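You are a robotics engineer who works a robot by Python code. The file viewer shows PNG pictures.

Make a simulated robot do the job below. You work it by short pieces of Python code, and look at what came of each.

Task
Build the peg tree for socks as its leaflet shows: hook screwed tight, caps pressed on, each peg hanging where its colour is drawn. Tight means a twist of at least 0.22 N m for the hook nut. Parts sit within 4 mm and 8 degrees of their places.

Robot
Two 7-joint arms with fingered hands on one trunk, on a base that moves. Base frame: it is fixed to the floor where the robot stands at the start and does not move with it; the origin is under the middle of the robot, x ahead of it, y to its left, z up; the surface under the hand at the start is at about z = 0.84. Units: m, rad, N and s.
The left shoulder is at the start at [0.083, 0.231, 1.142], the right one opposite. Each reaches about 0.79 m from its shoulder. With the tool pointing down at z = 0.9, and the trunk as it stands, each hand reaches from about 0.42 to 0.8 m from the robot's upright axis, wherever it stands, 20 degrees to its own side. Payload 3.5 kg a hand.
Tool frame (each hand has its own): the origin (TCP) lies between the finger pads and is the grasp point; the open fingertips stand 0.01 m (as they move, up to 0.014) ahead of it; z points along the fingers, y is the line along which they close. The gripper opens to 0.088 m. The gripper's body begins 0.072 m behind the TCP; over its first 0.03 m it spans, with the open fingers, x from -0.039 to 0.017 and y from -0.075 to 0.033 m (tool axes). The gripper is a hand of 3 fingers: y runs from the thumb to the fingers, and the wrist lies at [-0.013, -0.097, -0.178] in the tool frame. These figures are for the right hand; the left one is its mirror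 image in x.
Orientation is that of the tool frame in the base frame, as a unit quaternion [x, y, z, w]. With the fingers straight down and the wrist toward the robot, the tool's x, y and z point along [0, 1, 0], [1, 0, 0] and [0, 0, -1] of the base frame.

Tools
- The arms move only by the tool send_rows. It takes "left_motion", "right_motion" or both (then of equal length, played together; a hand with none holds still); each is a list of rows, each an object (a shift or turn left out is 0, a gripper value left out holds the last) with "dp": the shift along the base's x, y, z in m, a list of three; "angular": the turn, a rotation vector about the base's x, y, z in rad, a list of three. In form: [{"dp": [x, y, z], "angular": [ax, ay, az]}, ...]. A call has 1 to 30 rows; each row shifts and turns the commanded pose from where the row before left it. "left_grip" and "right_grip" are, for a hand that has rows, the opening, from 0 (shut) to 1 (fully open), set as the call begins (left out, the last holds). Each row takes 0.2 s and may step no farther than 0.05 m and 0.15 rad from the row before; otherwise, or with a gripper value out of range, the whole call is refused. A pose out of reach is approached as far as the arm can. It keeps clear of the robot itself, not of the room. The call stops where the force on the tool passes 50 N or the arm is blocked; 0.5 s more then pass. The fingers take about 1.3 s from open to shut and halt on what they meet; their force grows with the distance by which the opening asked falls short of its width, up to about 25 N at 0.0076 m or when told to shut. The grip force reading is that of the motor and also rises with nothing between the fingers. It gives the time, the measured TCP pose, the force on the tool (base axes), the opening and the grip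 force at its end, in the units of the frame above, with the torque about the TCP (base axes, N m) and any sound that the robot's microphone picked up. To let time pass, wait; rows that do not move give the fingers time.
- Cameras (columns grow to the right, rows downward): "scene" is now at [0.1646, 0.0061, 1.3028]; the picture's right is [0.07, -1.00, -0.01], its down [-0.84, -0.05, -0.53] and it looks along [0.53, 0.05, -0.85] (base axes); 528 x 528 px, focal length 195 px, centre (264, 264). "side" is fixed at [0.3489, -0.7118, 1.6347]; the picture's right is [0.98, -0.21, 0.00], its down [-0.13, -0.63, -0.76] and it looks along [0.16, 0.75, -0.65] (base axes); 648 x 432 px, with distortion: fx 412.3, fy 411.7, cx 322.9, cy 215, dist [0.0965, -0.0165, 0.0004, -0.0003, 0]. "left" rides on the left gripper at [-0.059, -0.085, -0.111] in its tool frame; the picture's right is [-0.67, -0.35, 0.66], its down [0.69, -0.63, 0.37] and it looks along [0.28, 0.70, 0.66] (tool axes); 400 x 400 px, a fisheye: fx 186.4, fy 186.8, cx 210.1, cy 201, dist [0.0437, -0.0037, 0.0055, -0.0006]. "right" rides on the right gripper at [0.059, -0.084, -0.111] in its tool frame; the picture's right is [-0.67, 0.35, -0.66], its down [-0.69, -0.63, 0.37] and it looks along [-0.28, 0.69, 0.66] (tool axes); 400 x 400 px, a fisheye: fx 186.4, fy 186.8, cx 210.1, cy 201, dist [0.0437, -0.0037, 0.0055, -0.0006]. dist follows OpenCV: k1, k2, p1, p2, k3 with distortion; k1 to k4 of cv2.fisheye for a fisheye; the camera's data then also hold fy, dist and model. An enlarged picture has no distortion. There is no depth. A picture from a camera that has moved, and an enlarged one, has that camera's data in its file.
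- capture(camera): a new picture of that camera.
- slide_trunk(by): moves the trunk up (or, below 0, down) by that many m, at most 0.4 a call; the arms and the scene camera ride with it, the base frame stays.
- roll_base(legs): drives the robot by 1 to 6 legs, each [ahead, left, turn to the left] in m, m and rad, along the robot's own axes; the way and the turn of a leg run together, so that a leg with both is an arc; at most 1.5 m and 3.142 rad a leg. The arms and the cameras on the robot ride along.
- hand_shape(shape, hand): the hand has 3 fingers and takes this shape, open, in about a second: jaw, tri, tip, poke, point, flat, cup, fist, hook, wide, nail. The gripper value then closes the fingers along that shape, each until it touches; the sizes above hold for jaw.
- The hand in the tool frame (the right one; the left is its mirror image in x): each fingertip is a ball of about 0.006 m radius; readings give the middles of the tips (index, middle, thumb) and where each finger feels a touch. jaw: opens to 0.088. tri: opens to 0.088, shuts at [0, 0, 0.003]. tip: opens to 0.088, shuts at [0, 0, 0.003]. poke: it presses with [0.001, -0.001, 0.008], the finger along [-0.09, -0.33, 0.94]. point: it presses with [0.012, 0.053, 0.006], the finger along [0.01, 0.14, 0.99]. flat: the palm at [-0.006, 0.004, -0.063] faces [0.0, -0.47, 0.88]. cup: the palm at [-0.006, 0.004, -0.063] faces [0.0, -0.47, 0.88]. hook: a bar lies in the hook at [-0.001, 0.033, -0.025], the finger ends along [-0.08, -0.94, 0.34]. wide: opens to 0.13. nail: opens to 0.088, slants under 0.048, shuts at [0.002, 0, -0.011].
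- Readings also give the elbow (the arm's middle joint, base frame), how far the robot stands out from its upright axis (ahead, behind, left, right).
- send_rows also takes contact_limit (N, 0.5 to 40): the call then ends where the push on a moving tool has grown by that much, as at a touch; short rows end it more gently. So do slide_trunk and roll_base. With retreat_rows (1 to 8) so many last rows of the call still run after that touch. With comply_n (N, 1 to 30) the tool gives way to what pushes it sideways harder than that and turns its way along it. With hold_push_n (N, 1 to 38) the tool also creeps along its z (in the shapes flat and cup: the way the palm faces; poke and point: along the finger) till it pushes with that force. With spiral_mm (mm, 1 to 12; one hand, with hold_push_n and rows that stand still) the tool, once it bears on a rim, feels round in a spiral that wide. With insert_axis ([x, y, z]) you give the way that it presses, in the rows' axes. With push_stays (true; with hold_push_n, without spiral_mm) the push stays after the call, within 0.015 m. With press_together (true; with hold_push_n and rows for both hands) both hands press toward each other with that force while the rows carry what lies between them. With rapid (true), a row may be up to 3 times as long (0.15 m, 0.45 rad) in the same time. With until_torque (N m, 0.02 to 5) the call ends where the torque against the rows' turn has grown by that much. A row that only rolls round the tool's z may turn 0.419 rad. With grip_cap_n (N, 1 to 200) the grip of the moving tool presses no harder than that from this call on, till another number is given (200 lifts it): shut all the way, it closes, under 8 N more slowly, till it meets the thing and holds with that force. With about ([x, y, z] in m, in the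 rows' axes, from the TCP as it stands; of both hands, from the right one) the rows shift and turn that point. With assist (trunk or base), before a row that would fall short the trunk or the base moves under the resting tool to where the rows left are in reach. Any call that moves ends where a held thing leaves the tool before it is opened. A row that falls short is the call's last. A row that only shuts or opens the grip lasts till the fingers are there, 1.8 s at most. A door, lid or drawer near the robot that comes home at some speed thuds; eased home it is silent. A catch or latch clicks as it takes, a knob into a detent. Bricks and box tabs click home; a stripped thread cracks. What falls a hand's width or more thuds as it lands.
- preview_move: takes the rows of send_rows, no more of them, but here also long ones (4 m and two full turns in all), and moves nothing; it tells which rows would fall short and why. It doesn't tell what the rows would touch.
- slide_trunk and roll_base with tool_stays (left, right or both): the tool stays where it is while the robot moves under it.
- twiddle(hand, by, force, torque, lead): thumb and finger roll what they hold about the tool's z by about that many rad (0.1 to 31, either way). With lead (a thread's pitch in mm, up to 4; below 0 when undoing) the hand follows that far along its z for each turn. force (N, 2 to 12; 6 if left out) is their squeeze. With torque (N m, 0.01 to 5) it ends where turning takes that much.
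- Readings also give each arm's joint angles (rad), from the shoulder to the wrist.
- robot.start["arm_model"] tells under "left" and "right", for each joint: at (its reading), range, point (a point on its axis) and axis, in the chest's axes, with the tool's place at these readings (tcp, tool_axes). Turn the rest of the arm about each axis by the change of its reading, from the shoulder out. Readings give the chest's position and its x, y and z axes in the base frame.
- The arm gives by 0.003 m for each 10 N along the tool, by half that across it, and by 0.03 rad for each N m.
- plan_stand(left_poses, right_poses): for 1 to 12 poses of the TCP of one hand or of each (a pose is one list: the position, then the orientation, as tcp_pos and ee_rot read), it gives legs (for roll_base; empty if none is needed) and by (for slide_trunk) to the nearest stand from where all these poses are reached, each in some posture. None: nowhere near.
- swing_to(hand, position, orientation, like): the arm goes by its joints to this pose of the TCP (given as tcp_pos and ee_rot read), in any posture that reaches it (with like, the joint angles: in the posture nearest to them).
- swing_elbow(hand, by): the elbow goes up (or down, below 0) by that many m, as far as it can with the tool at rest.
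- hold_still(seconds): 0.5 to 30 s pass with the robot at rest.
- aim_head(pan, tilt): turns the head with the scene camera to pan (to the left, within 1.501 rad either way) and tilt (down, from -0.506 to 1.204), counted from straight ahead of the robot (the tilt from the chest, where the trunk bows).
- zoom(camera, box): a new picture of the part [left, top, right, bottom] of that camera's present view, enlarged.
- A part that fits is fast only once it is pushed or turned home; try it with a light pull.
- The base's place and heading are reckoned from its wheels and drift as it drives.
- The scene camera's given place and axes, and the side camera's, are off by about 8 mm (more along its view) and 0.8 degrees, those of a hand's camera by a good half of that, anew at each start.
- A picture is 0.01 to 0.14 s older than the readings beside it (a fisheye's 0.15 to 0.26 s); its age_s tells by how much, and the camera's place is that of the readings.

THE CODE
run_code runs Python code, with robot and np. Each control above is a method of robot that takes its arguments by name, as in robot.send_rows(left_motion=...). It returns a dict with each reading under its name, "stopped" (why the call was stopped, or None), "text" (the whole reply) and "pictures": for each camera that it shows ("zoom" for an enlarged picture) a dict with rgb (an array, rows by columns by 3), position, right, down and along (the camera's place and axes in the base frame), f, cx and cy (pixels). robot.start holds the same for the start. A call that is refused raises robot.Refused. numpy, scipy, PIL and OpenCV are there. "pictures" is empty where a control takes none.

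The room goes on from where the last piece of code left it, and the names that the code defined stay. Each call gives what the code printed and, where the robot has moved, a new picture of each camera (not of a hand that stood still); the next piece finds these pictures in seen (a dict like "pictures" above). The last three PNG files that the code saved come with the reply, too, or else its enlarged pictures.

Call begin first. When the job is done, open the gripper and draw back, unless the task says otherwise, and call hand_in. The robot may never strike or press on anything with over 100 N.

Request:
begin()

```text
The code runs in /workdir/runs/start0.
clock: 0.0
left_tcp_pos: [0.4751, 0.1533, 1.2263]
left_ee_rot: [0.706, 0.708, -0.001, -0.001]
left_force: [-0.4, -0.4, 0.0]
left_ft_torque: [0.01, 0.0, 0.02]
left_grip_width: 0.0877
left_gripper_force: 0.1
left_shape: jaw
left_fingertips: [[-0.005, 0.0487, 0.0025], [0.0084, 0.0496, 0.0028], [0.0003, -0.0505, 0.0009]]
left_joint angles: [2.14, 1.223, -1.124, 1.857, 2.299, -2.061, 1.826]
left_elbow: [0.2742, 0.4103, 1.2915]
right_tcp_pos: [0.446, -0.1553, 1.2373]
right_ee_rot: [0.707, 0.707, 0.0, -0.001]
right_force: [0.8, 0.4, 0.1]
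right_ft_torque: [0.02, -0.01, -0.03]
right_grip_width: 0.0876
right_gripper_force: 0.0
right_shape: jaw
right_fingertips: [[0.0046, 0.0493, 0.0021], [-0.0089, 0.0503, 0.0031], [-0.0004, -0.0494, 0.001]]
right_joint angles: [2.238, 1.278, -1.173, 1.915, -2.152, 2.066, -2.677]
right_elbow: [0.2532, -0.4145, 1.3083]
trunk travel left (down, up): [-0.2, 0.255]
robot x, y, heading: [-0.0001, -0.0003, 0.0]
stands out: [0.539, 0.23, 0.475, 0.481]
chest position: [0.0258, 0.0009, 1.1222]
chest axes: [[0.9847, 0.0, -0.174], [0.0, 1.0, 0.0], [0.174, 0.0, 0.9847]]
head pan, tilt: [0.072, 0.834]
at 0 s; pictures: scene, right, left, side
```

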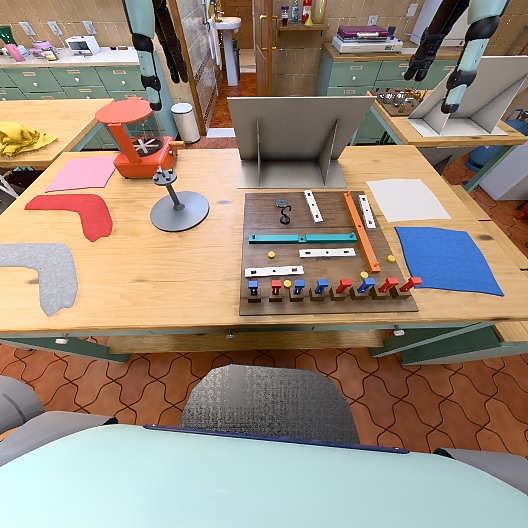

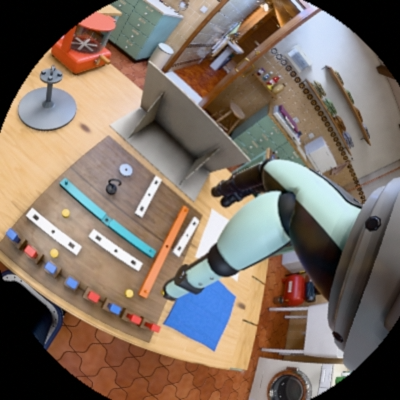

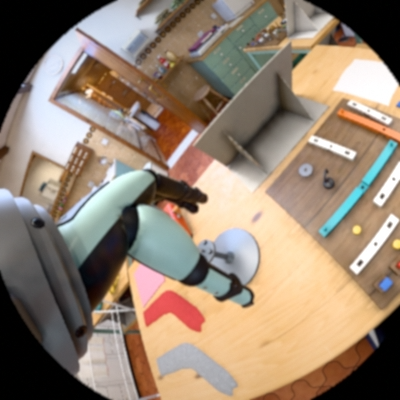

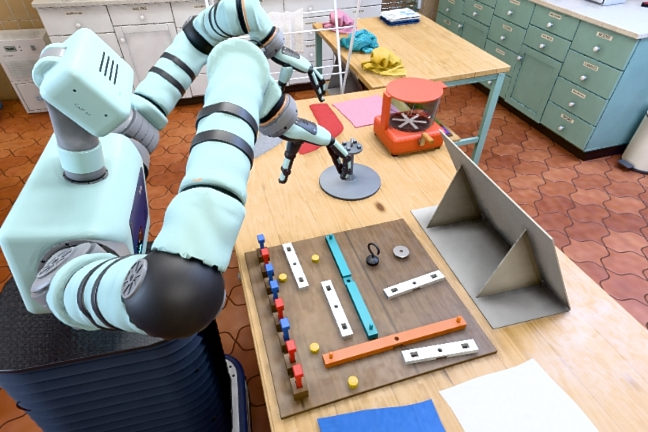

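```python
from PIL import Image
import os
print(os.getcwd())
print(robot.start.keys())
print(robot.start['arm_model'])
z1=robot.zoom(camera='scene', box=[225,175,425,325])
z2=robot.zoom(camera='scene', box=[130,140,230,240])
z3=robot.zoom(camera='side', box=[230,200,510,420])
print(z1.keys())
for z in (z1,z2,z3):
    p=z['pictures']['zoom']; print({k:(v if k!='rgb' else v.shape) for k,v in p.items()})
```

```text
/workdir/runs/start0
dict_keys(['stopped', 'text', 'clock', 'left_tcp_pos', 'left_ee_rot', 'left_force', 'left_ft_torque', 'left_grip_width', 'left_gripper_force', 'left_shape', 'left_fingertips', 'left_joint angles', 'left_elbow', 'right_tcp_pos', 'right_ee_rot', 'right_force', 'right_ft_torque', 'right_grip_width', 'right_gripper_force', 'right_shape', 'right_fingertips', 'right_joint angles', 'right_elbow', 'trunk travel left (down, up)', 'robot x, y, heading', 'stands out', 'chest position', 'chest axes', 'head pan, tilt', 'pictures', 'arm_model'])
{'left': {'at': [2.14047, 1.22435, -1.12417, 1.85651, 2.2986, -2.06123, 1.82509], 'range': [[-1.15192, 2.96706], [-0.40143, 2.56563], [-2.56563, 2.56563], [0.03491, 2.51327], [-2.86234, 2.86234], [-2.86234, 2.86234], [-3.00197, 3.00197]], 'point': [[0.0362, 0.173, 0.0007], [0.0529, 0.2314, 0.0301], [0.0986, 0.2916, 0.0796], [0.2159, 0.4107, 0.2112], [0.2525, 0.3409, 0.2659], [0.294, 0.1661, 0.3402], [0.3344, 0.1661, 0.3028]], 'axis': [[0.0009, -0.9553, -0.2955], [-0.542, -0.2488, 0.8027], [-0.5055, -0.6666, -0.5479], [0.7788, -0.0791, -0.6222], [-0.2139, 0.8991, -0.382], [-0.9369, 0.2168, -0.2744], [-0.7331, 0.0, 0.6802]], 'slides': [False, False, False, False, False, False, False], 'tcp': [0.4207, 0.1534, 0.1822], 'tool_axes': [[-0.0009, 1.0, -0.0009], [0.9844, 0.001, 0.1761], [0.1761, -0.0007, -0.9844]]}, 'right':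 {'at': [2.23821, 1.27723, -1.17269, 1.91428, -2.15251, 2.06699, -2.67821], 'range': [[-1.15192, 2.96706], [-0.40143, 2.56563], [-2.56563, 2.56563], [0.03491, 2.51327], [-2.86234, 2.86234], [-2.86234, 2.86234], [-3.00197, 3.00197]], 'point': [[0.0362, -0.173, 0.0007], [0.0518, -0.2309, 0.0316], [0.0913, -0.2932, 0.0837], [0.1939, -0.4177, 0.2225], [0.2267, -0.3459, 0.2771], [0.2636, -0.1686, 0.3476], [0.3039, -0.1685, 0.3101]], 'axis': [[-0.0009, -0.9553, 0.2955], [0.6213, -0.2321, -0.7484], [0.4375, -0.6896, 0.5771], [-0.8247, -0.052, 0.5631], [0.1901, 0.9124, 0.3626], [0.1021, 0.7749, -0.6238], [0.7324, 0.0009, -0.6808]], 'slides': [False, False, False, False, False, False, False], 'tcp': [0.3901, -0.1557, 0.1895], 'tool_axes': [[-0.0009, 1.0, 0.0003], [0.9845, 0.0008, 0.1752], [0.1752, 0.0005, -0.9845]]}}
dict_keys(['stopped', 'text', '2.64 times; it has an f, cx and cy of its own', 'pictures'])
{'position': array([0.1646, 0.0061, 1.3028]), 'right': array([ 0.0705, -0.9974, -0.0125]), 'down': array([-0.8446, -0.0531, -0.5327]), 'along': array([ 0.5307,  0.0481, -0.8462]), 'f': 515.6, 'cx': 103.0, 'cy': 301.0, 'age_s': 0.04, 'rgb': (528, 528, 3)}
{'position': array([0.1646, 0.0061, 1.3028]), 'right': array([ 0.0705, -0.9974, -0.0125]), 'down': array([-0.8446, -0.0531, -0.5327]), 'along': array([ 0.5307,  0.0481, -0.8462]), 'f': 1031.3, 'cx': 707.5, 'cy': 654.7, 'age_s': 0.04, 'rgb': (528, 528, 3)}
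{'position': array([ 0.3489, -0.7118,  1.6347]), 'right': array([ 0.9785, -0.2062,  0.    ]), 'down': array([-0.1333, -0.6327, -0.7629]), 'along': array([ 0.1573,  0.7465, -0.6466]), 'f': 834.3, 'cx': 231.5, 'cy': 30.3, 'age_s': 0.029, 'rgb': (436, 648, 3)}
at 0 s; pictures: 002_zoom.png, 003_zoom.png, 004_zoom.png
```

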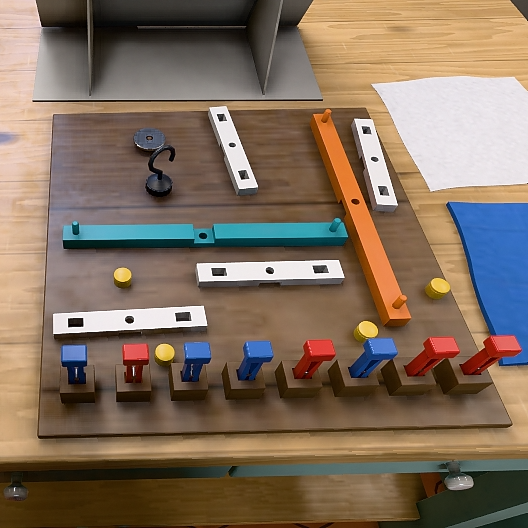

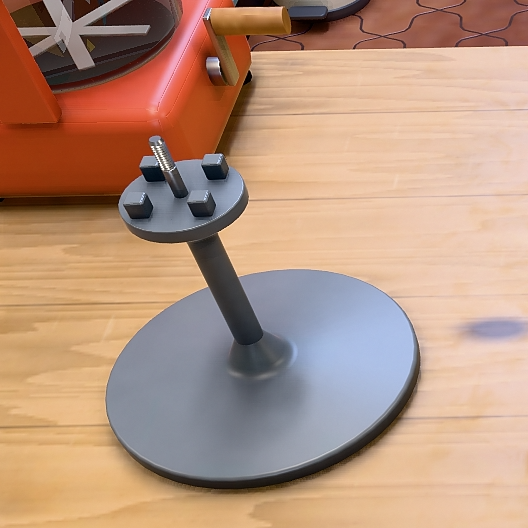

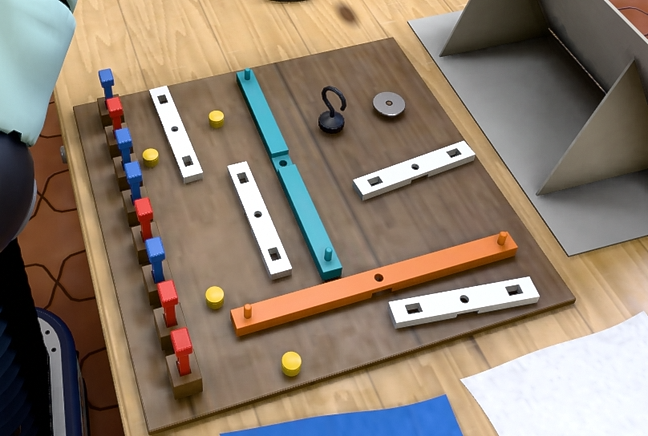

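```python
import cv2
def save(p,name): Image.fromarray(p['rgb'] if isinstance(p,dict) else p).save(name)
z1=robot.zoom(camera='scene', box=[200,60,400,260])
z2=robot.zoom(camera='scene', box=[360,20,528,188])
z3=robot.zoom(camera='side', box=[380,110,620,350])
for k,p in robot.start['pictures'].items(): print(k,{kk:(v if kk!='rgb' else v.shape) for kk,v in p.items()})
```

```text
scene {'position': array([0.1646, 0.0061, 1.3028]), 'right': array([ 0.0705, -0.9974, -0.0125]), 'down': array([-0.8446, -0.0531, -0.5327]), 'along': array([ 0.5307,  0.0481, -0.8462]), 'f': 195.3, 'cx': 264.0, 'cy': 264.0, 'age_s': 0.04, 'rgb': (528, 528, 3)}
right {'position': array([ 0.3626, -0.0964,  1.3486]), 'right': array([ 0.3488, -0.6706,  0.6548]), 'down': array([-0.6302, -0.6849, -0.3657]), 'along': array([ 0.6936, -0.2851, -0.6615]), 'f': 186.4, 'cx': 210.1, 'cy': 201.0, 'fy': 186.8, 'dist': array([ 0.0437, -0.0037,  0.0055, -0.0006]), 'model': 'fisheye', 'age_s': 0.187, 'rgb': (400, 400, 3)}
left {'position': array([0.3907, 0.0958, 1.3376]), 'right': array([-0.3486, -0.6707, -0.6547]), 'down': array([-0.6318,  0.6841, -0.3643]), 'along': array([ 0.6923,  0.2867, -0.6622]), 'f': 186.4, 'cx': 210.1, 'cy': 201.0, 'fy': 186.8, 'dist': array([ 0.0437, -0.0037,  0.0055, -0.0006]), 'model': 'fisheye', 'age_s': 0.217, 'rgb': (400, 400, 3)}
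side {'position': array([ 0.3489, -0.7118,  1.6347]), 'right': array([ 0.9785, -0.2062,  0.    ]), 'down': array([-0.1333, -0.6327, -0.7629]), 'along': array([ 0.1573,  0.7465, -0.6466]), 'f': 412.3, 'cx': 322.9, 'cy': 215.0, 'fy': 411.7, 'dist': array([ 0.0965, -0.0165,  0.0004, -0.0003,  0.    ]), 'model': 'radial', 'age_s': 0.029, 'rgb': (432, 648, 3)}
at 0 s; pictures: 005_zoom.png, 006_zoom.png, 007_zoom.png
```

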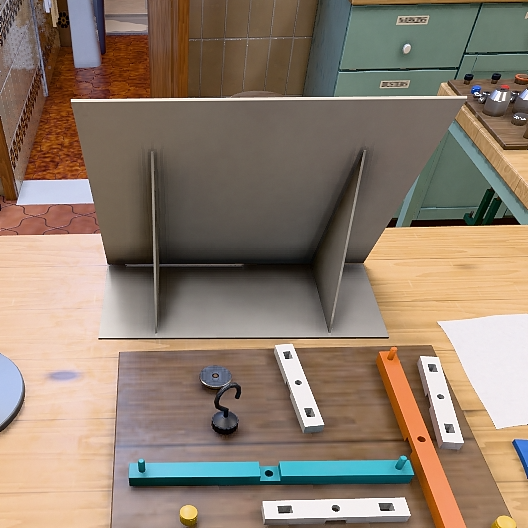

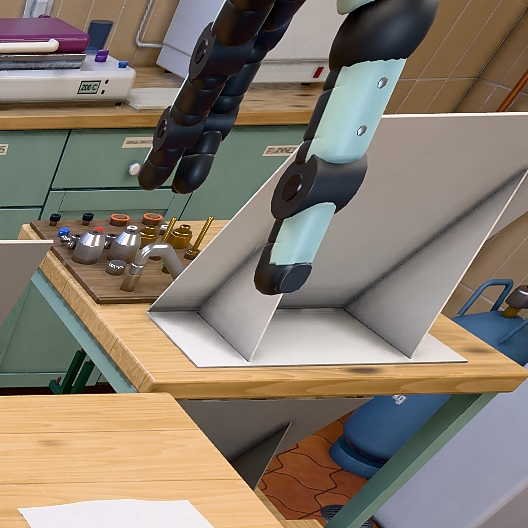

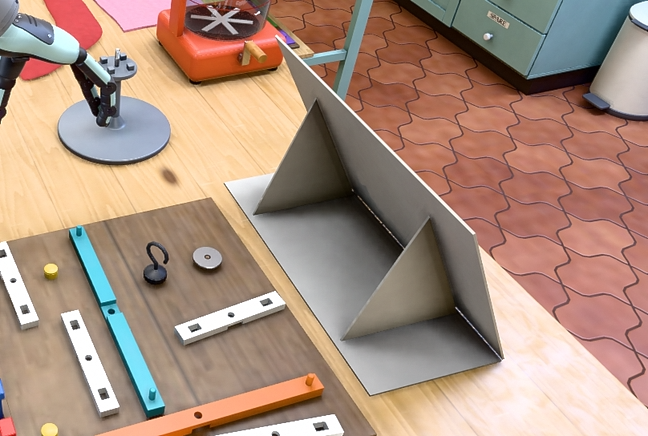

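```python
from scipy.spatial.transform import Rotation as R
np.set_printoptions(precision=4,suppress=True,linewidth=160)
def ray(p,u,v):
    f=p['f']; fy=p.get('fy',f)
    K=np.array([[f,0,p['cx']],[0,fy,p['cy']],[0,0,1.]])
    m=p.get('model')
    pt=np.array([[[u,v]]],float)
    if m=='fisheye':
        xd=(u-p['cx'])/f; yd=(v-p['cy'])/fy; td=np.hypot(xd,yd); k=p['dist']; t=td
        for i in range(20):
            t=t-(t*(1+k[0]*t**2+k[1]*t**4+k[2]*t**6+k[3]*t**8)-td)/(1+3*k[0]*t**2+5*k[1]*t**4+7*k[2]*t**6+9*k[3]*t**8)
        s=np.sin(t)/max(td,1e-9); c=np.array([xd*s,yd*s,np.cos(t)])
    elif m=='radial':
        x,y=cv2.undistortPoints(pt,K,np.array(p['dist']))[0,0]; c=np.array([x,y,1])
    else:
        c=np.array([(u-p['cx'])/f,(v-p['cy'])/fy,1])
    d=c[0]*np.array(p['right'])+c[1]*np.array(p['down'])+c[2]*np.array(p['along'])
    return np.array(p['position']),d/np.linalg.norm(d)
def onz(p,u,v,z):
    o,d=ray(p,u,v); return o+d*(z-o[2])/d[2]
def tri(*obs):
    A=np.zeros((3,3));b=np.zeros(3);rs=[]
    for p,u,v in obs:
        o,d=ray(p,u,v); M=np.eye(3)-np.outer(d,d); A+=M; b+=M@o; rs.append((o,M))
    X=np.linalg.solve(A,b)
    return X,[round(float(np.linalg.norm(M@(X-o))),4) for o,M in rs]
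def proj(p,X):
    X=np.atleast_2d(X)-np.array(p['position'])
    c=np.stack([X@np.array(p['right']),X@np.array(p['down']),X@np.array(p['along'])],1)
    f=p['f']; fy=p.get('fy',f); m=p.get('model')
    if m=='fisheye':
        r=np.hypot(c[:,0],c[:,1]); t=np.arctan2(r,c[:,2]); k=p['dist']
        td=t*(1+k[0]*t**2+k[1]*t**4+k[2]*t**6+k[3]*t**8); x=c[:,0]/r*td; y=c[:,1]/r*td
    else:
        x=c[:,0]/c[:,2]; y=c[:,1]/c[:,2]
        if m=='radial':
            k=p['dist']; r2=x*x+y*y; s=1+k[0]*r2+k[1]*r2**2+k[4]*r2**3
            x,y=x*s+2*k[2]*x*y+k[3]*(r2+2*x*x), y*s+k[2]*(r2+2*y*y)+2*k[3]*x*y
    o=np.stack([f*x+p['cx'],fy*y+p['cy']],1)
    return o[0] if len(o)==1 else o
S0=robot.start['pictures']
a=z1['pictures']['zoom']; b=z3['pictures']['zoom']
for n,(p,q) in dict(topL=((72,99),(276,36)),topR=((466,97),(475,234)),baseNL=((98,338),(224,183)),baseNR=((388,337),(370,395)),botR=((364,263),(503,359)),washer=((215,377),(207,257)),trayFL=((119,352),(211,198))).items():
    print(n,*tri((a,*p),(b,*q)))
for uv in [(0,336),(264,326),(528,322),(65,153),(220,149),(415,146)]:
    print(uv,onz(S0['scene'],*uv,0.84))
```

```text
topL [0.8393 0.1631 1.0997] [0.0099, 0.0099]
topR [ 0.8729 -0.2518  1.0935] [0.0086, 0.0086]
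baseNL [0.7964 0.1623 0.8386] [0.0087, 0.0087]
baseNR [ 0.8285 -0.2533  0.8314] [0.0072, 0.0072]
botR [ 1.0202 -0.2428  0.8331] [0.0102, 0.0102]
washer [ 0.7027 -0.0066  0.8552] [0.0077, 0.0077]
trayFL [0.7602 0.1267 0.8436] [0.008, 0.008]
(0, 336) [0.2206 0.6273 0.84  ]
(264, 326) [0.2843 0.0203 0.84  ]
(528, 322) [ 0.3346 -0.5902  0.84  ]
(65, 153) [0.9834 0.9606 0.84  ]
(220, 149) [1.0489 0.2718 0.84  ]
(415, 146) [ 1.114  -0.5927  0.84  ]
at 0 s; pictures: none, as the robot has not moved
```

```python
views={}
for nm,(pan,tilt) in dict(L=(1.2,0.6),R=(-1.2,0.6),F=(0,0.3)).items():
    r=robot.aim_head(pan=pan,tilt=tilt)
    p=robot.capture(camera='scene')['pictures']['scene']; views[nm]=p
    Image.fromarray(p['rgb']).resize((900,900),Image.LANCZOS).save(f'v{nm}.png')
print(r['text'])
```

```text
clock: 6.2
left_tcp_pos: [0.4749, 0.1531, 1.2264]
left_ee_rot: [0.706, 0.708, -0.001, -0.001]
left_force: [0.1, 0.3, 0.5]
left_ft_torque: [-0.01, 0.01, -0.02]
left_grip_width: 0.0877
left_gripper_force: 0.1
left_shape: jaw
left_fingertips: [[-0.005, 0.0487, 0.0025], [0.0084, 0.0496, 0.0028], [0.0003, -0.0505, 0.0009]]
left_joint angles: [2.142, 1.223, -1.126, 1.855, 2.3, -2.061, 1.826]
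left_elbow: [0.2732, 0.4096, 1.2934]
right_tcp_pos: [0.4462, -0.1552, 1.2374]
right_ee_rot: [0.706, 0.708, -0.001, -0.002]
right_force: [-0.4, -0.4, -0.1]
right_ft_torque: [-0.04, 0.02, -0.03]
right_grip_width: 0.0876
right_gripper_force: 0.0
right_shape: jaw
right_fingertips: [[0.0046, 0.0493, 0.0021], [-0.0089, 0.0503, 0.0031], [-0.0004, -0.0494, 0.001]]
right_joint angles: [2.239, 1.276, -1.173, 1.913, -2.152, 2.068, -2.679]
right_elbow: [0.2577, -0.417, 1.3095]
trunk travel left (down, up): [-0.2, 0.255]
robot x, y, heading: [-0.0001, -0.0003, 0.0]
stands out: [0.539, 0.23, 0.475, 0.481]
chest position: [0.0258, 0.0009, 1.1222]
chest axes: [[0.9847, 0.0, -0.174], [0.0, 1.0, 0.0], [0.174, 0.0, 0.9847]]
head pan, tilt: [0.002, 0.3]
at 6 s; pictures: scene, side, vL.png, vR.png, vF.png
```

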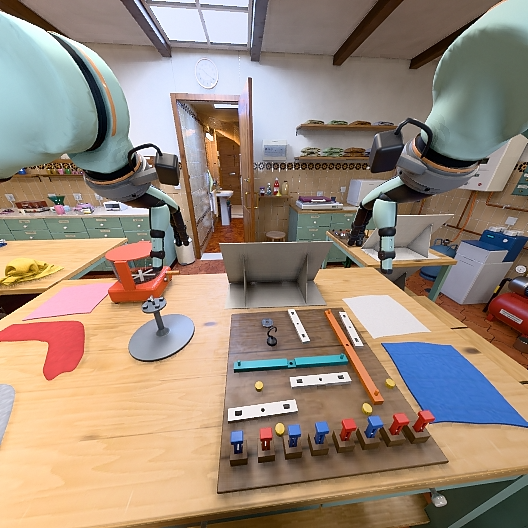

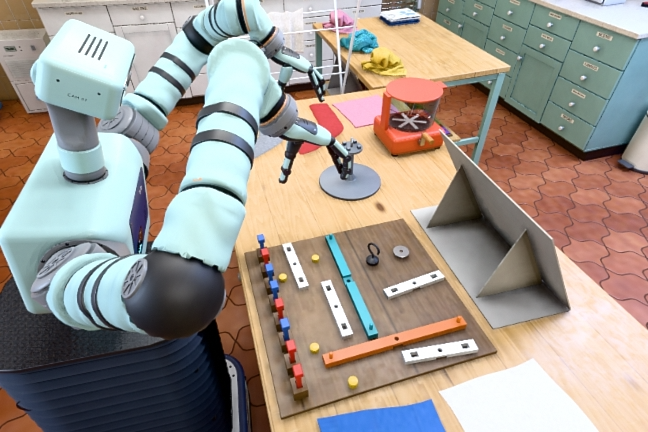

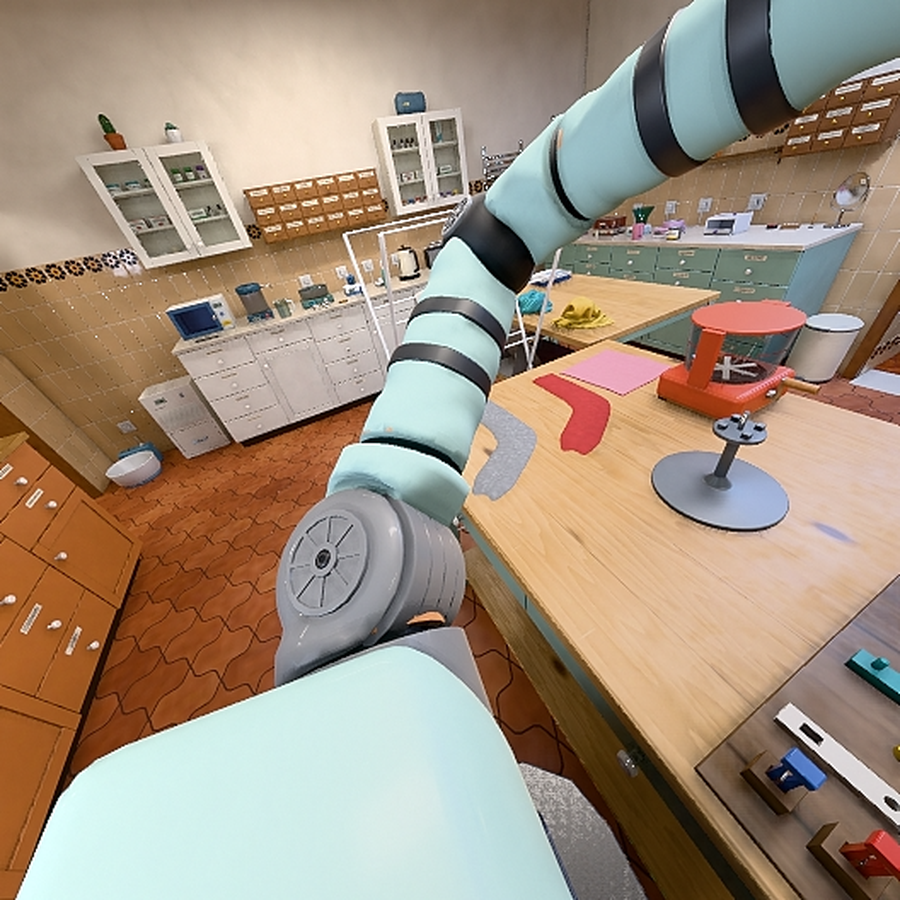

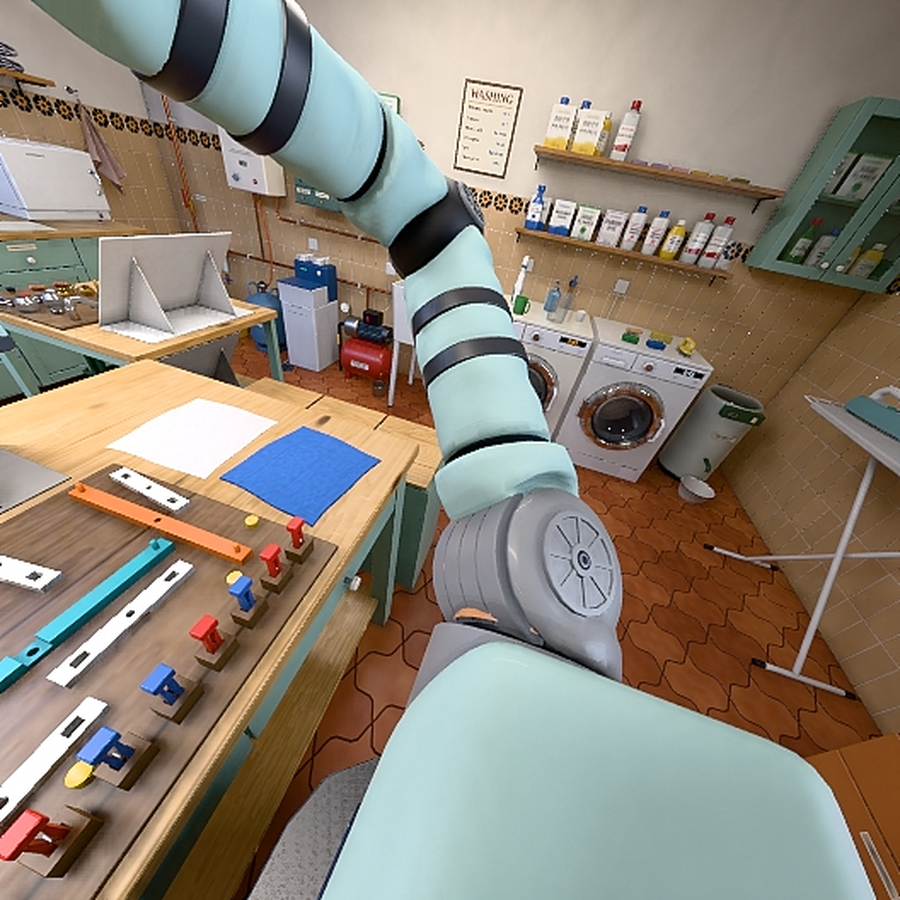

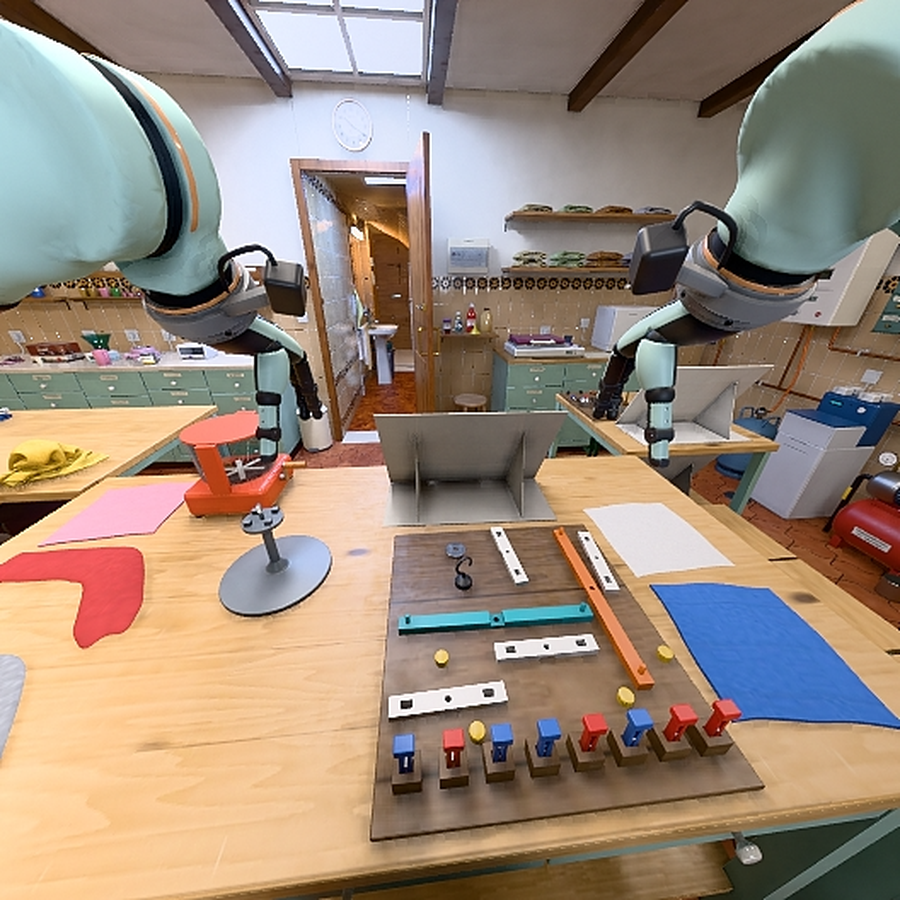

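```python
def ortho(p,z,xr,yr,res):
    xs=np.arange(xr[1],xr[0],-res); ys=np.arange(yr[1],yr[0],-res)
    X,Y=np.meshgrid(xs,ys,indexing='ij'); P=np.stack([X.ravel(),Y.ravel(),np.full(X.size,z)],1)
    uv=proj(p,P); front=((P-p['position'])@np.array(p['along']))>0.02
    uv[~front]=-10
    return cv2.remap(p['rgb'],uv[:,0].reshape(X.shape).astype(np.float32),uv[:,1].reshape(X.shape).astype(np.float32),cv2.INTER_CUBIC)
def grid(img,xr,yr,res,step,col=(255,255,0)):
    img=img.copy()
    for x in np.arange(np.ceil(xr[0]/step)*step,xr[1],step):
        r=int(round((xr[1]-x)/res)); cv2.line(img,(0,r),(img.shape[1],r),col,1); cv2.putText(img,f'{x:.2f}',(2,r-2),0,0.4,col,1)
    for y in np.arange(np.ceil(yr[0]/step)*step,yr[1],step):
        c=int(round((yr[1]-y)/res)); cv2.line(img,(c,0),(c,img.shape[0]),col,1); cv2.putText(img,f'{y:.2f}',(c+2,12),0,0.4,col,1)
    return img
xr=(-1.5,4);yr=(-3.5,3.5);res=0.007
for z,nm in((0,'floor'),(0.82,'tab')):
    ims=[ortho(p,z,xr,yr,res) for p in (views['F'],views['L'],views['R'])]
    out=ims[0].copy()
    W=out.shape[1]
    for im in ims[1:]:
        m=out.sum(2)==0; out[m]=im[m]
    save(grid(out,xr,yr,res,0.5),nm+'.png')
save(grid(ortho(S0['side'],0,xr,yr,res),xr,yr,res,0.5),'sidefloor.png')
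```

```text
at 6 s; pictures: floor.png, tab.png, sidefloor.png
```

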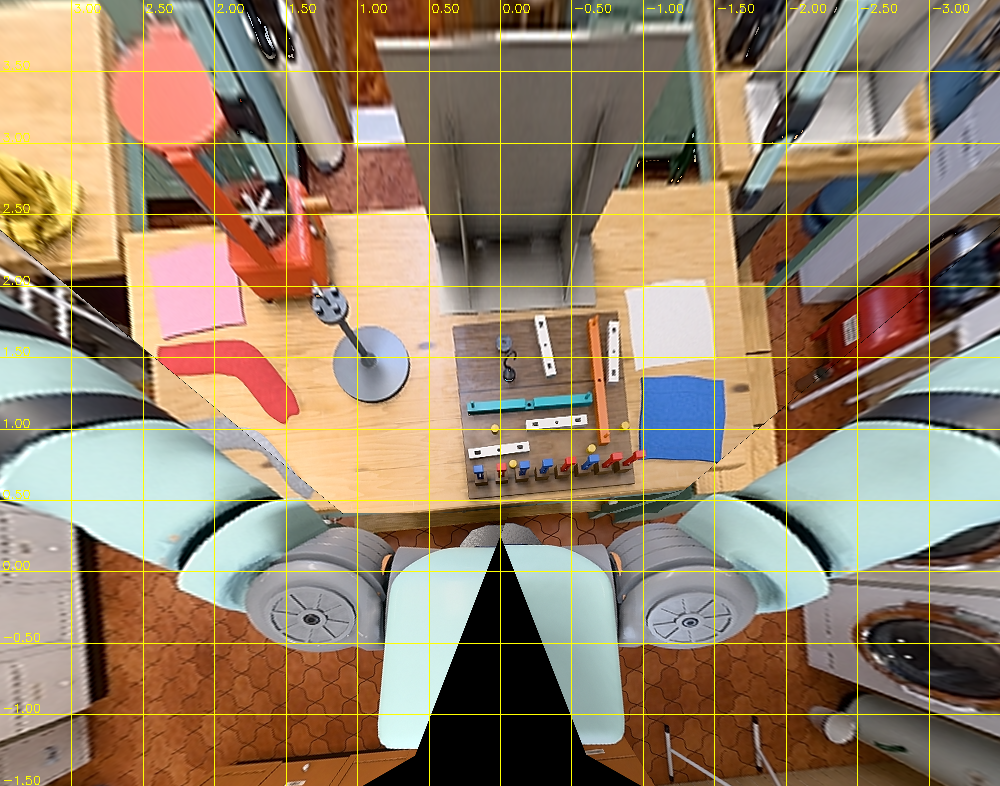

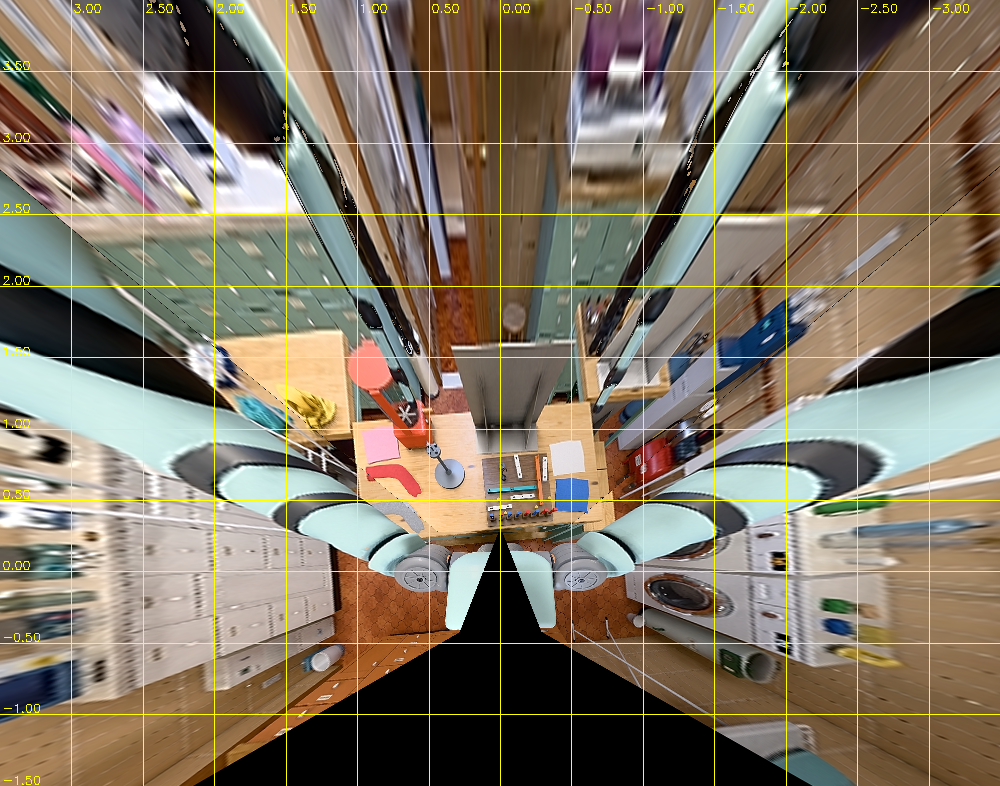

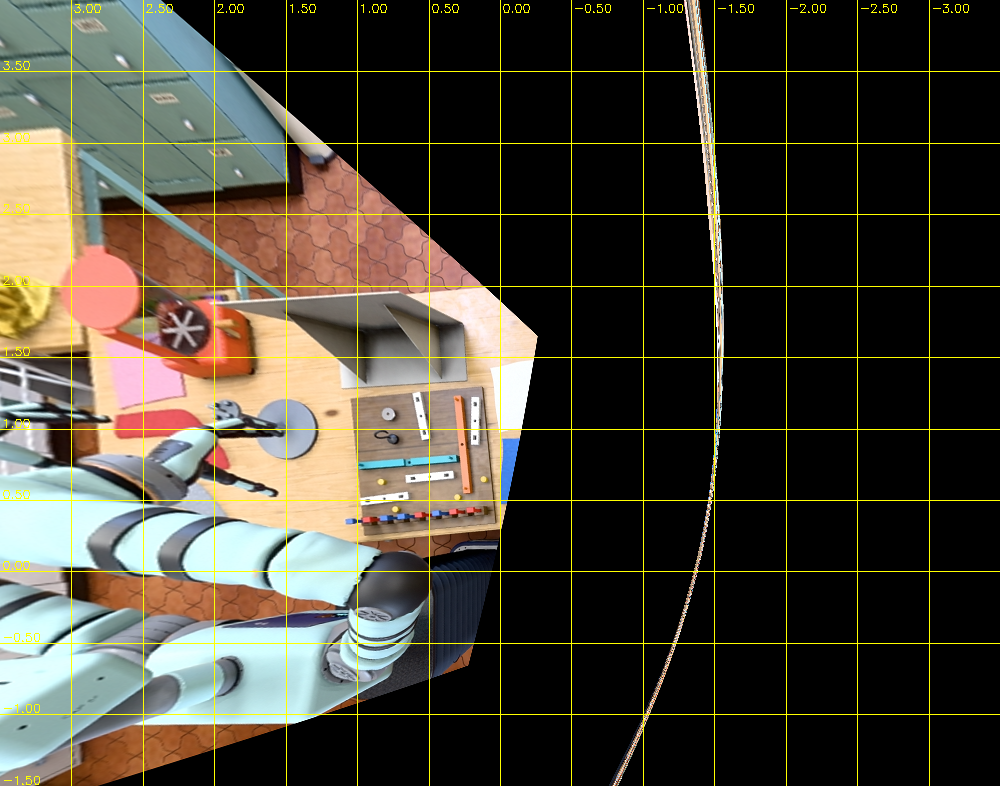

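```python
r=robot.slide_trunk(by=0.255)
print(r['text'])
r=robot.aim_head(pan=0,tilt=1.0)
```

```text
clock: 9.8
left_tcp_pos: [0.4764, 0.1523, 1.4805]
left_ee_rot: [0.707, 0.708, -0.002, -0.002]
left_force: [-0.2, 0.4, -0.9]
left_ft_torque: [0.02, -0.02, 0.01]
left_grip_width: 0.0877
left_gripper_force: 0.1
left_shape: jaw
left_fingertips: [[-0.005, 0.0487, 0.0025], [0.0084, 0.0496, 0.0028], [0.0003, -0.0505, 0.0009]]
left_joint angles: [2.039, 1.126, -1.328, 1.681, 2.176, -1.817, 1.59]
left_elbow: [0.2244, 0.3916, 1.5673]
right_tcp_pos: [0.4477, -0.1551, 1.4918]
right_ee_rot: [0.707, 0.707, -0.001, -0.002]
right_force: [0.3, -1.2, 0.7]
right_ft_torque: [0.01, -0.02, 0.02]
right_grip_width: 0.0877
right_gripper_force: 0.0
right_shape: jaw
right_fingertips: [[0.0046, 0.0493, 0.0021], [-0.0089, 0.0503, 0.0031], [-0.0004, -0.0494, 0.001]]
right_joint angles: [2.128, 1.185, -1.381, 1.758, -2.037, 1.819, -2.662]
right_elbow: [0.2068, -0.4019, 1.5837]
trunk travel left (down, up): [-0.455, 0.0]
robot x, y, heading: [-0.0001, -0.0003, 0.0]
stands out: [0.54, 0.23, 0.46, 0.469]
chest position: [-0.0261, 0.0002, 1.3784]
chest axes: [[1.0, 0.0, -0.0026], [0.0, 1.0, 0.0], [0.0026, 0.0, 1.0]]
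head pan, tilt: [0.002, 0.3]
at 11 s; pictures: scene, right, left, side
```

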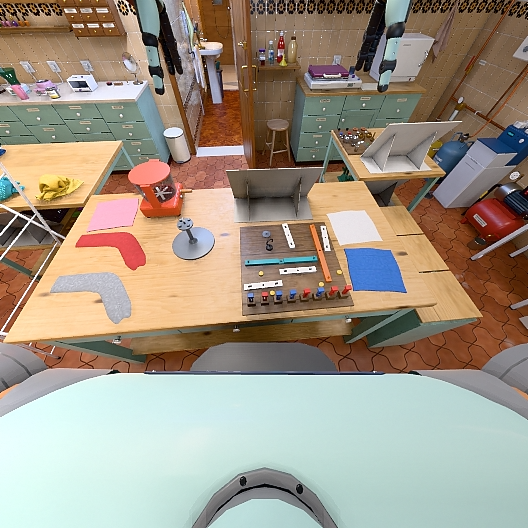

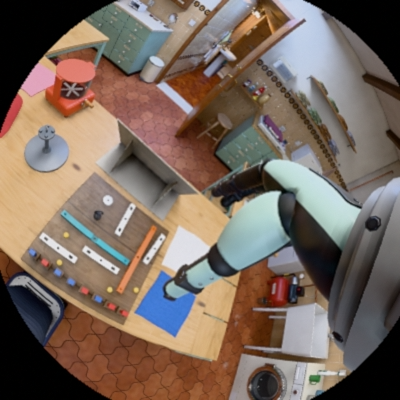

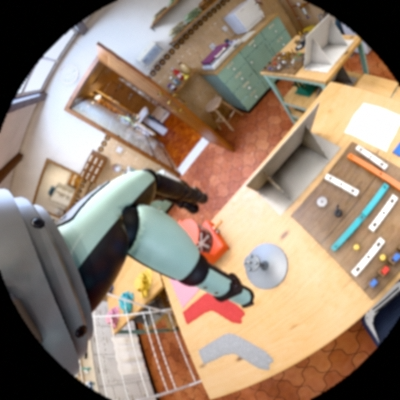

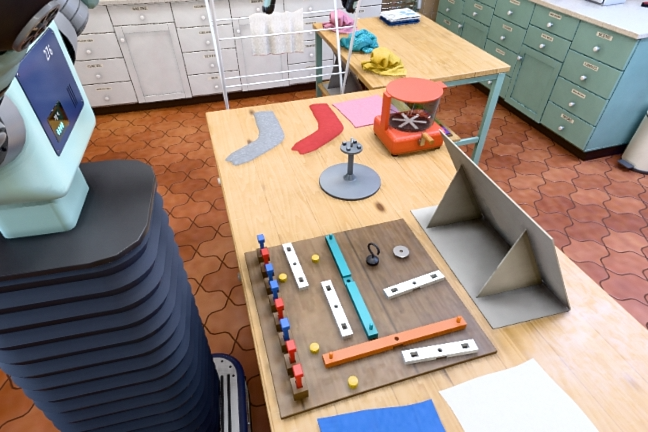

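```python
views={}
for nm,(pan,tilt) in dict(L=(1.3,0.7),R=(-1.3,0.7),FR=(-0.7,0.7),F=(0,0.75)).items():
    r=robot.aim_head(pan=pan,tilt=tilt)
    p=robot.capture(camera='scene')['pictures']['scene']; views[nm]=p
print(views['F']['position'])
xr=(-1.5,3.5);yr=(-3,3);res=0.006
ims=[ortho(views[k],0,xr,yr,res) for k in ('F','R','L')]
out=ims[0].copy()
for im in ims[1:]:
    m=out.sum(2)==0; out[m]=im[m]
save(grid(out,xr,yr,res,0.5),'floor.png')
Image.fromarray(views['FR']['rgb']).resize((900,900),Image.LANCZOS).save('vFR.png')
Image.fromarray(views['L']['rgb']).resize((900,900),Image.LANCZOS).save('vL.png')
```

```text
[ 0.0837 -0.0001  1.5877]
at 19 s; pictures: scene, side, floor.png, vFR.png, vL.png
```

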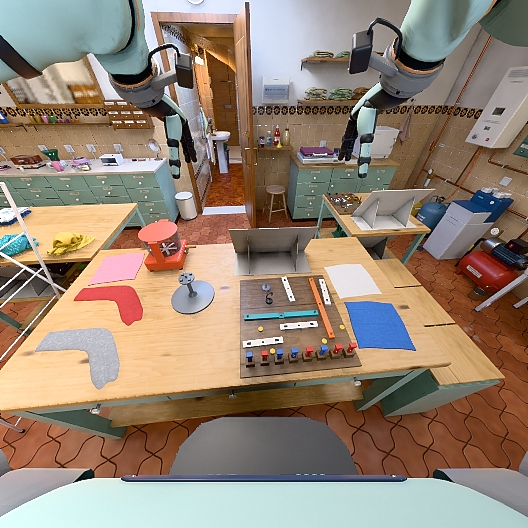

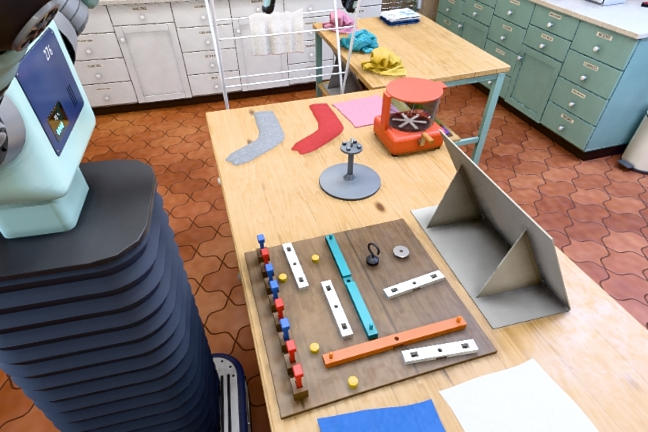

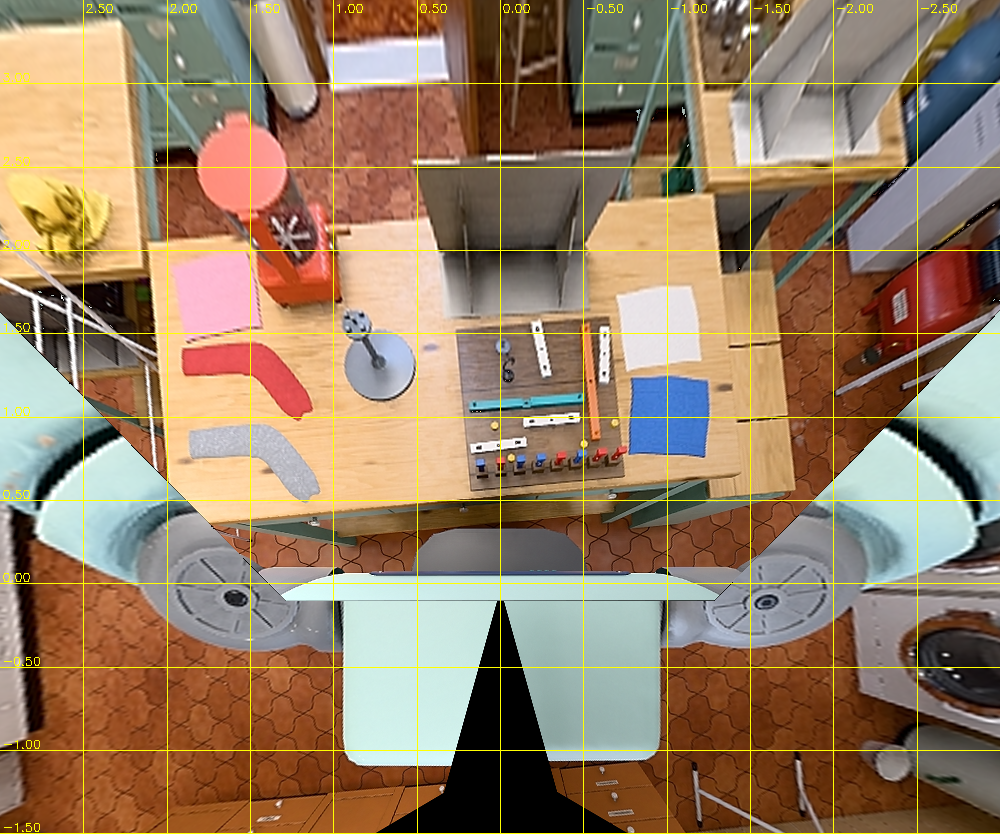

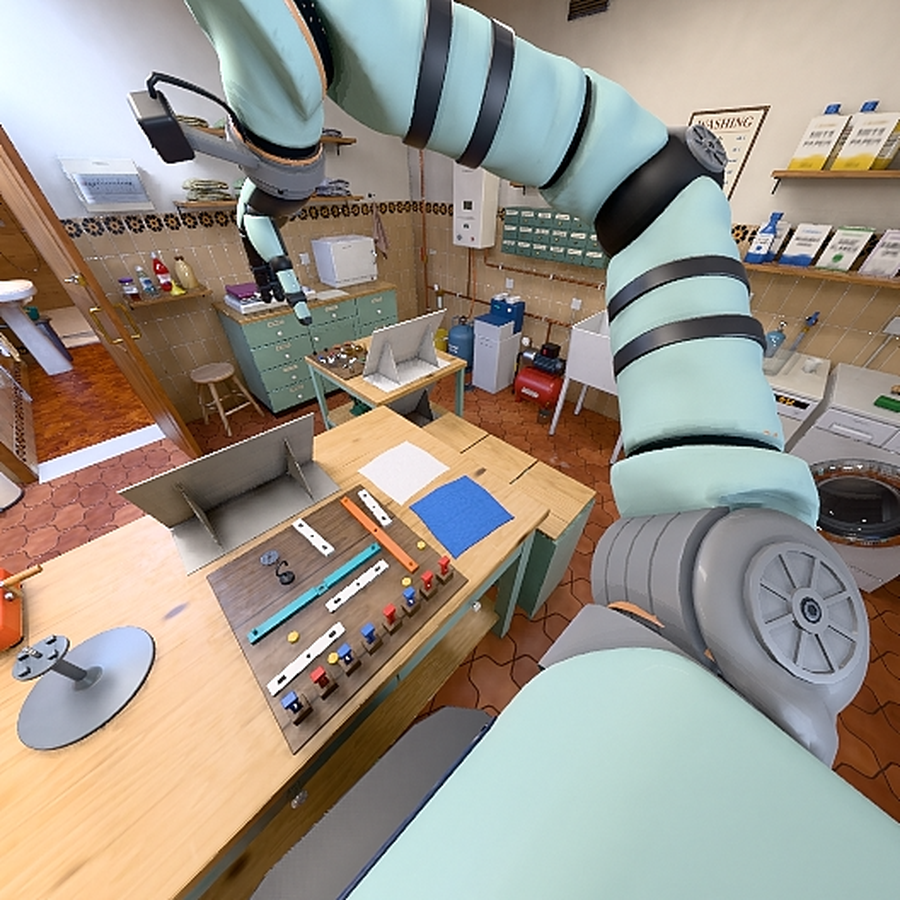

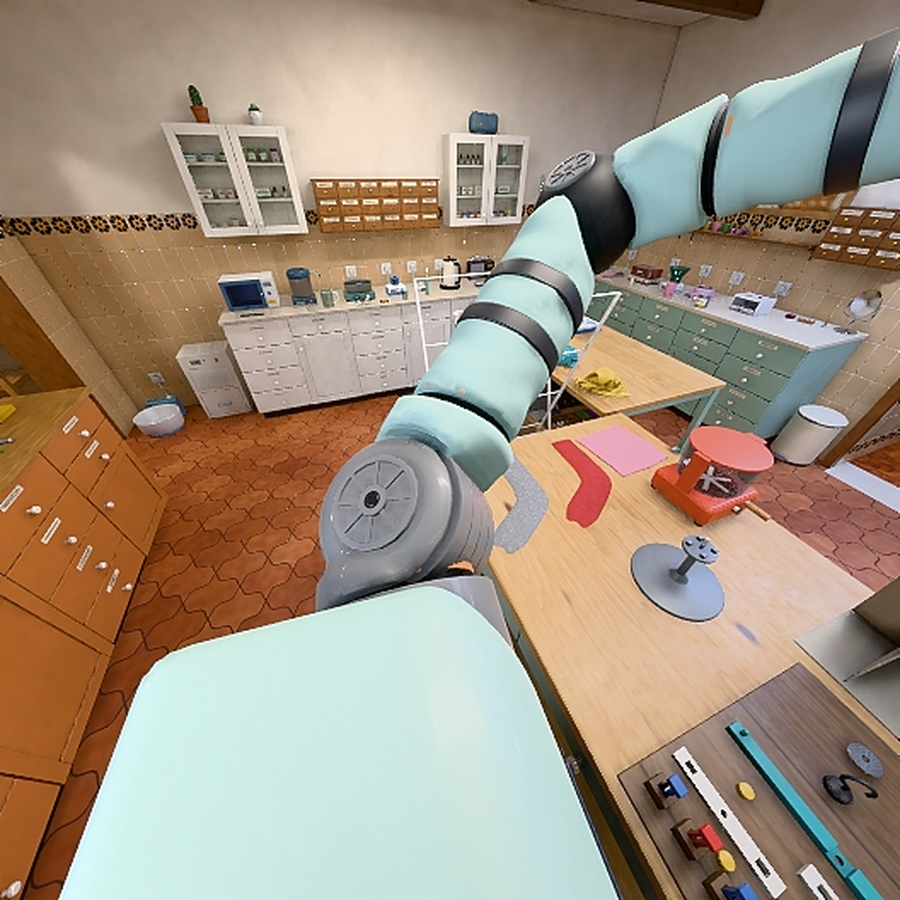

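```python
AM=robot.start['arm_model']
st=dict(r)
def state():
    global st
    return st
def fk(hand,q,s=None,full=False):
    s=s or st; m=AM[hand]
    Rm=np.eye(3); t=np.zeros(3); pts=[]; axs=[]
    for i in range(7):
        p=np.array(m['point'][i]); a=np.array(m['axis'][i]); a=a/np.linalg.norm(a)
        pts.append(Rm@p+t); axs.append(Rm@a)
        Ri=R.from_rotvec(a*(q[i]-m['at'][i])).as_matrix()
        t=t+Rm@(p-Ri@p); Rm=Rm@Ri
    C=np.array(s['chest axes']).T; c=np.array(s['chest position'])
    P=C@(Rm@np.array(m['tcp'])+t)+c
    T=R.from_matrix(C@Rm@np.array(m['tool_axes']).T).as_matrix()
    if full: return P,T,np.array([C@p+c for p in pts]),np.array([C@a for a in axs])
    return P,T
for h in('left','right'):
    P,T=fk(h,st[h+'_joint angles']); print(P,st[h+'_tcp_pos'],R.from_matrix(T).as_quat(),st[h+'_ee_rot'])
z1=robot.zoom(camera='right', box=[0,240,160,400])
z2=robot.zoom(camera='side', box=[150,290,330,432])
z3=robot.zoom(camera='left', box=[300,250,400,370])
```

```text
[0.4716 0.154  1.4819] [0.4746, 0.1528, 1.4799] [0.7068 0.7074 0.0011 0.0007] [0.707, 0.708, -0.001, -0.001]
[ 0.4424 -0.1552  1.4935] [0.4464, -0.1563, 1.4923] [0.707  0.7072 0.     0.    ] [0.707, 0.707, -0.001, -0.002]
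at 19 s; pictures: 027_zoom.png, 028_zoom.png, 029_zoom.png
```

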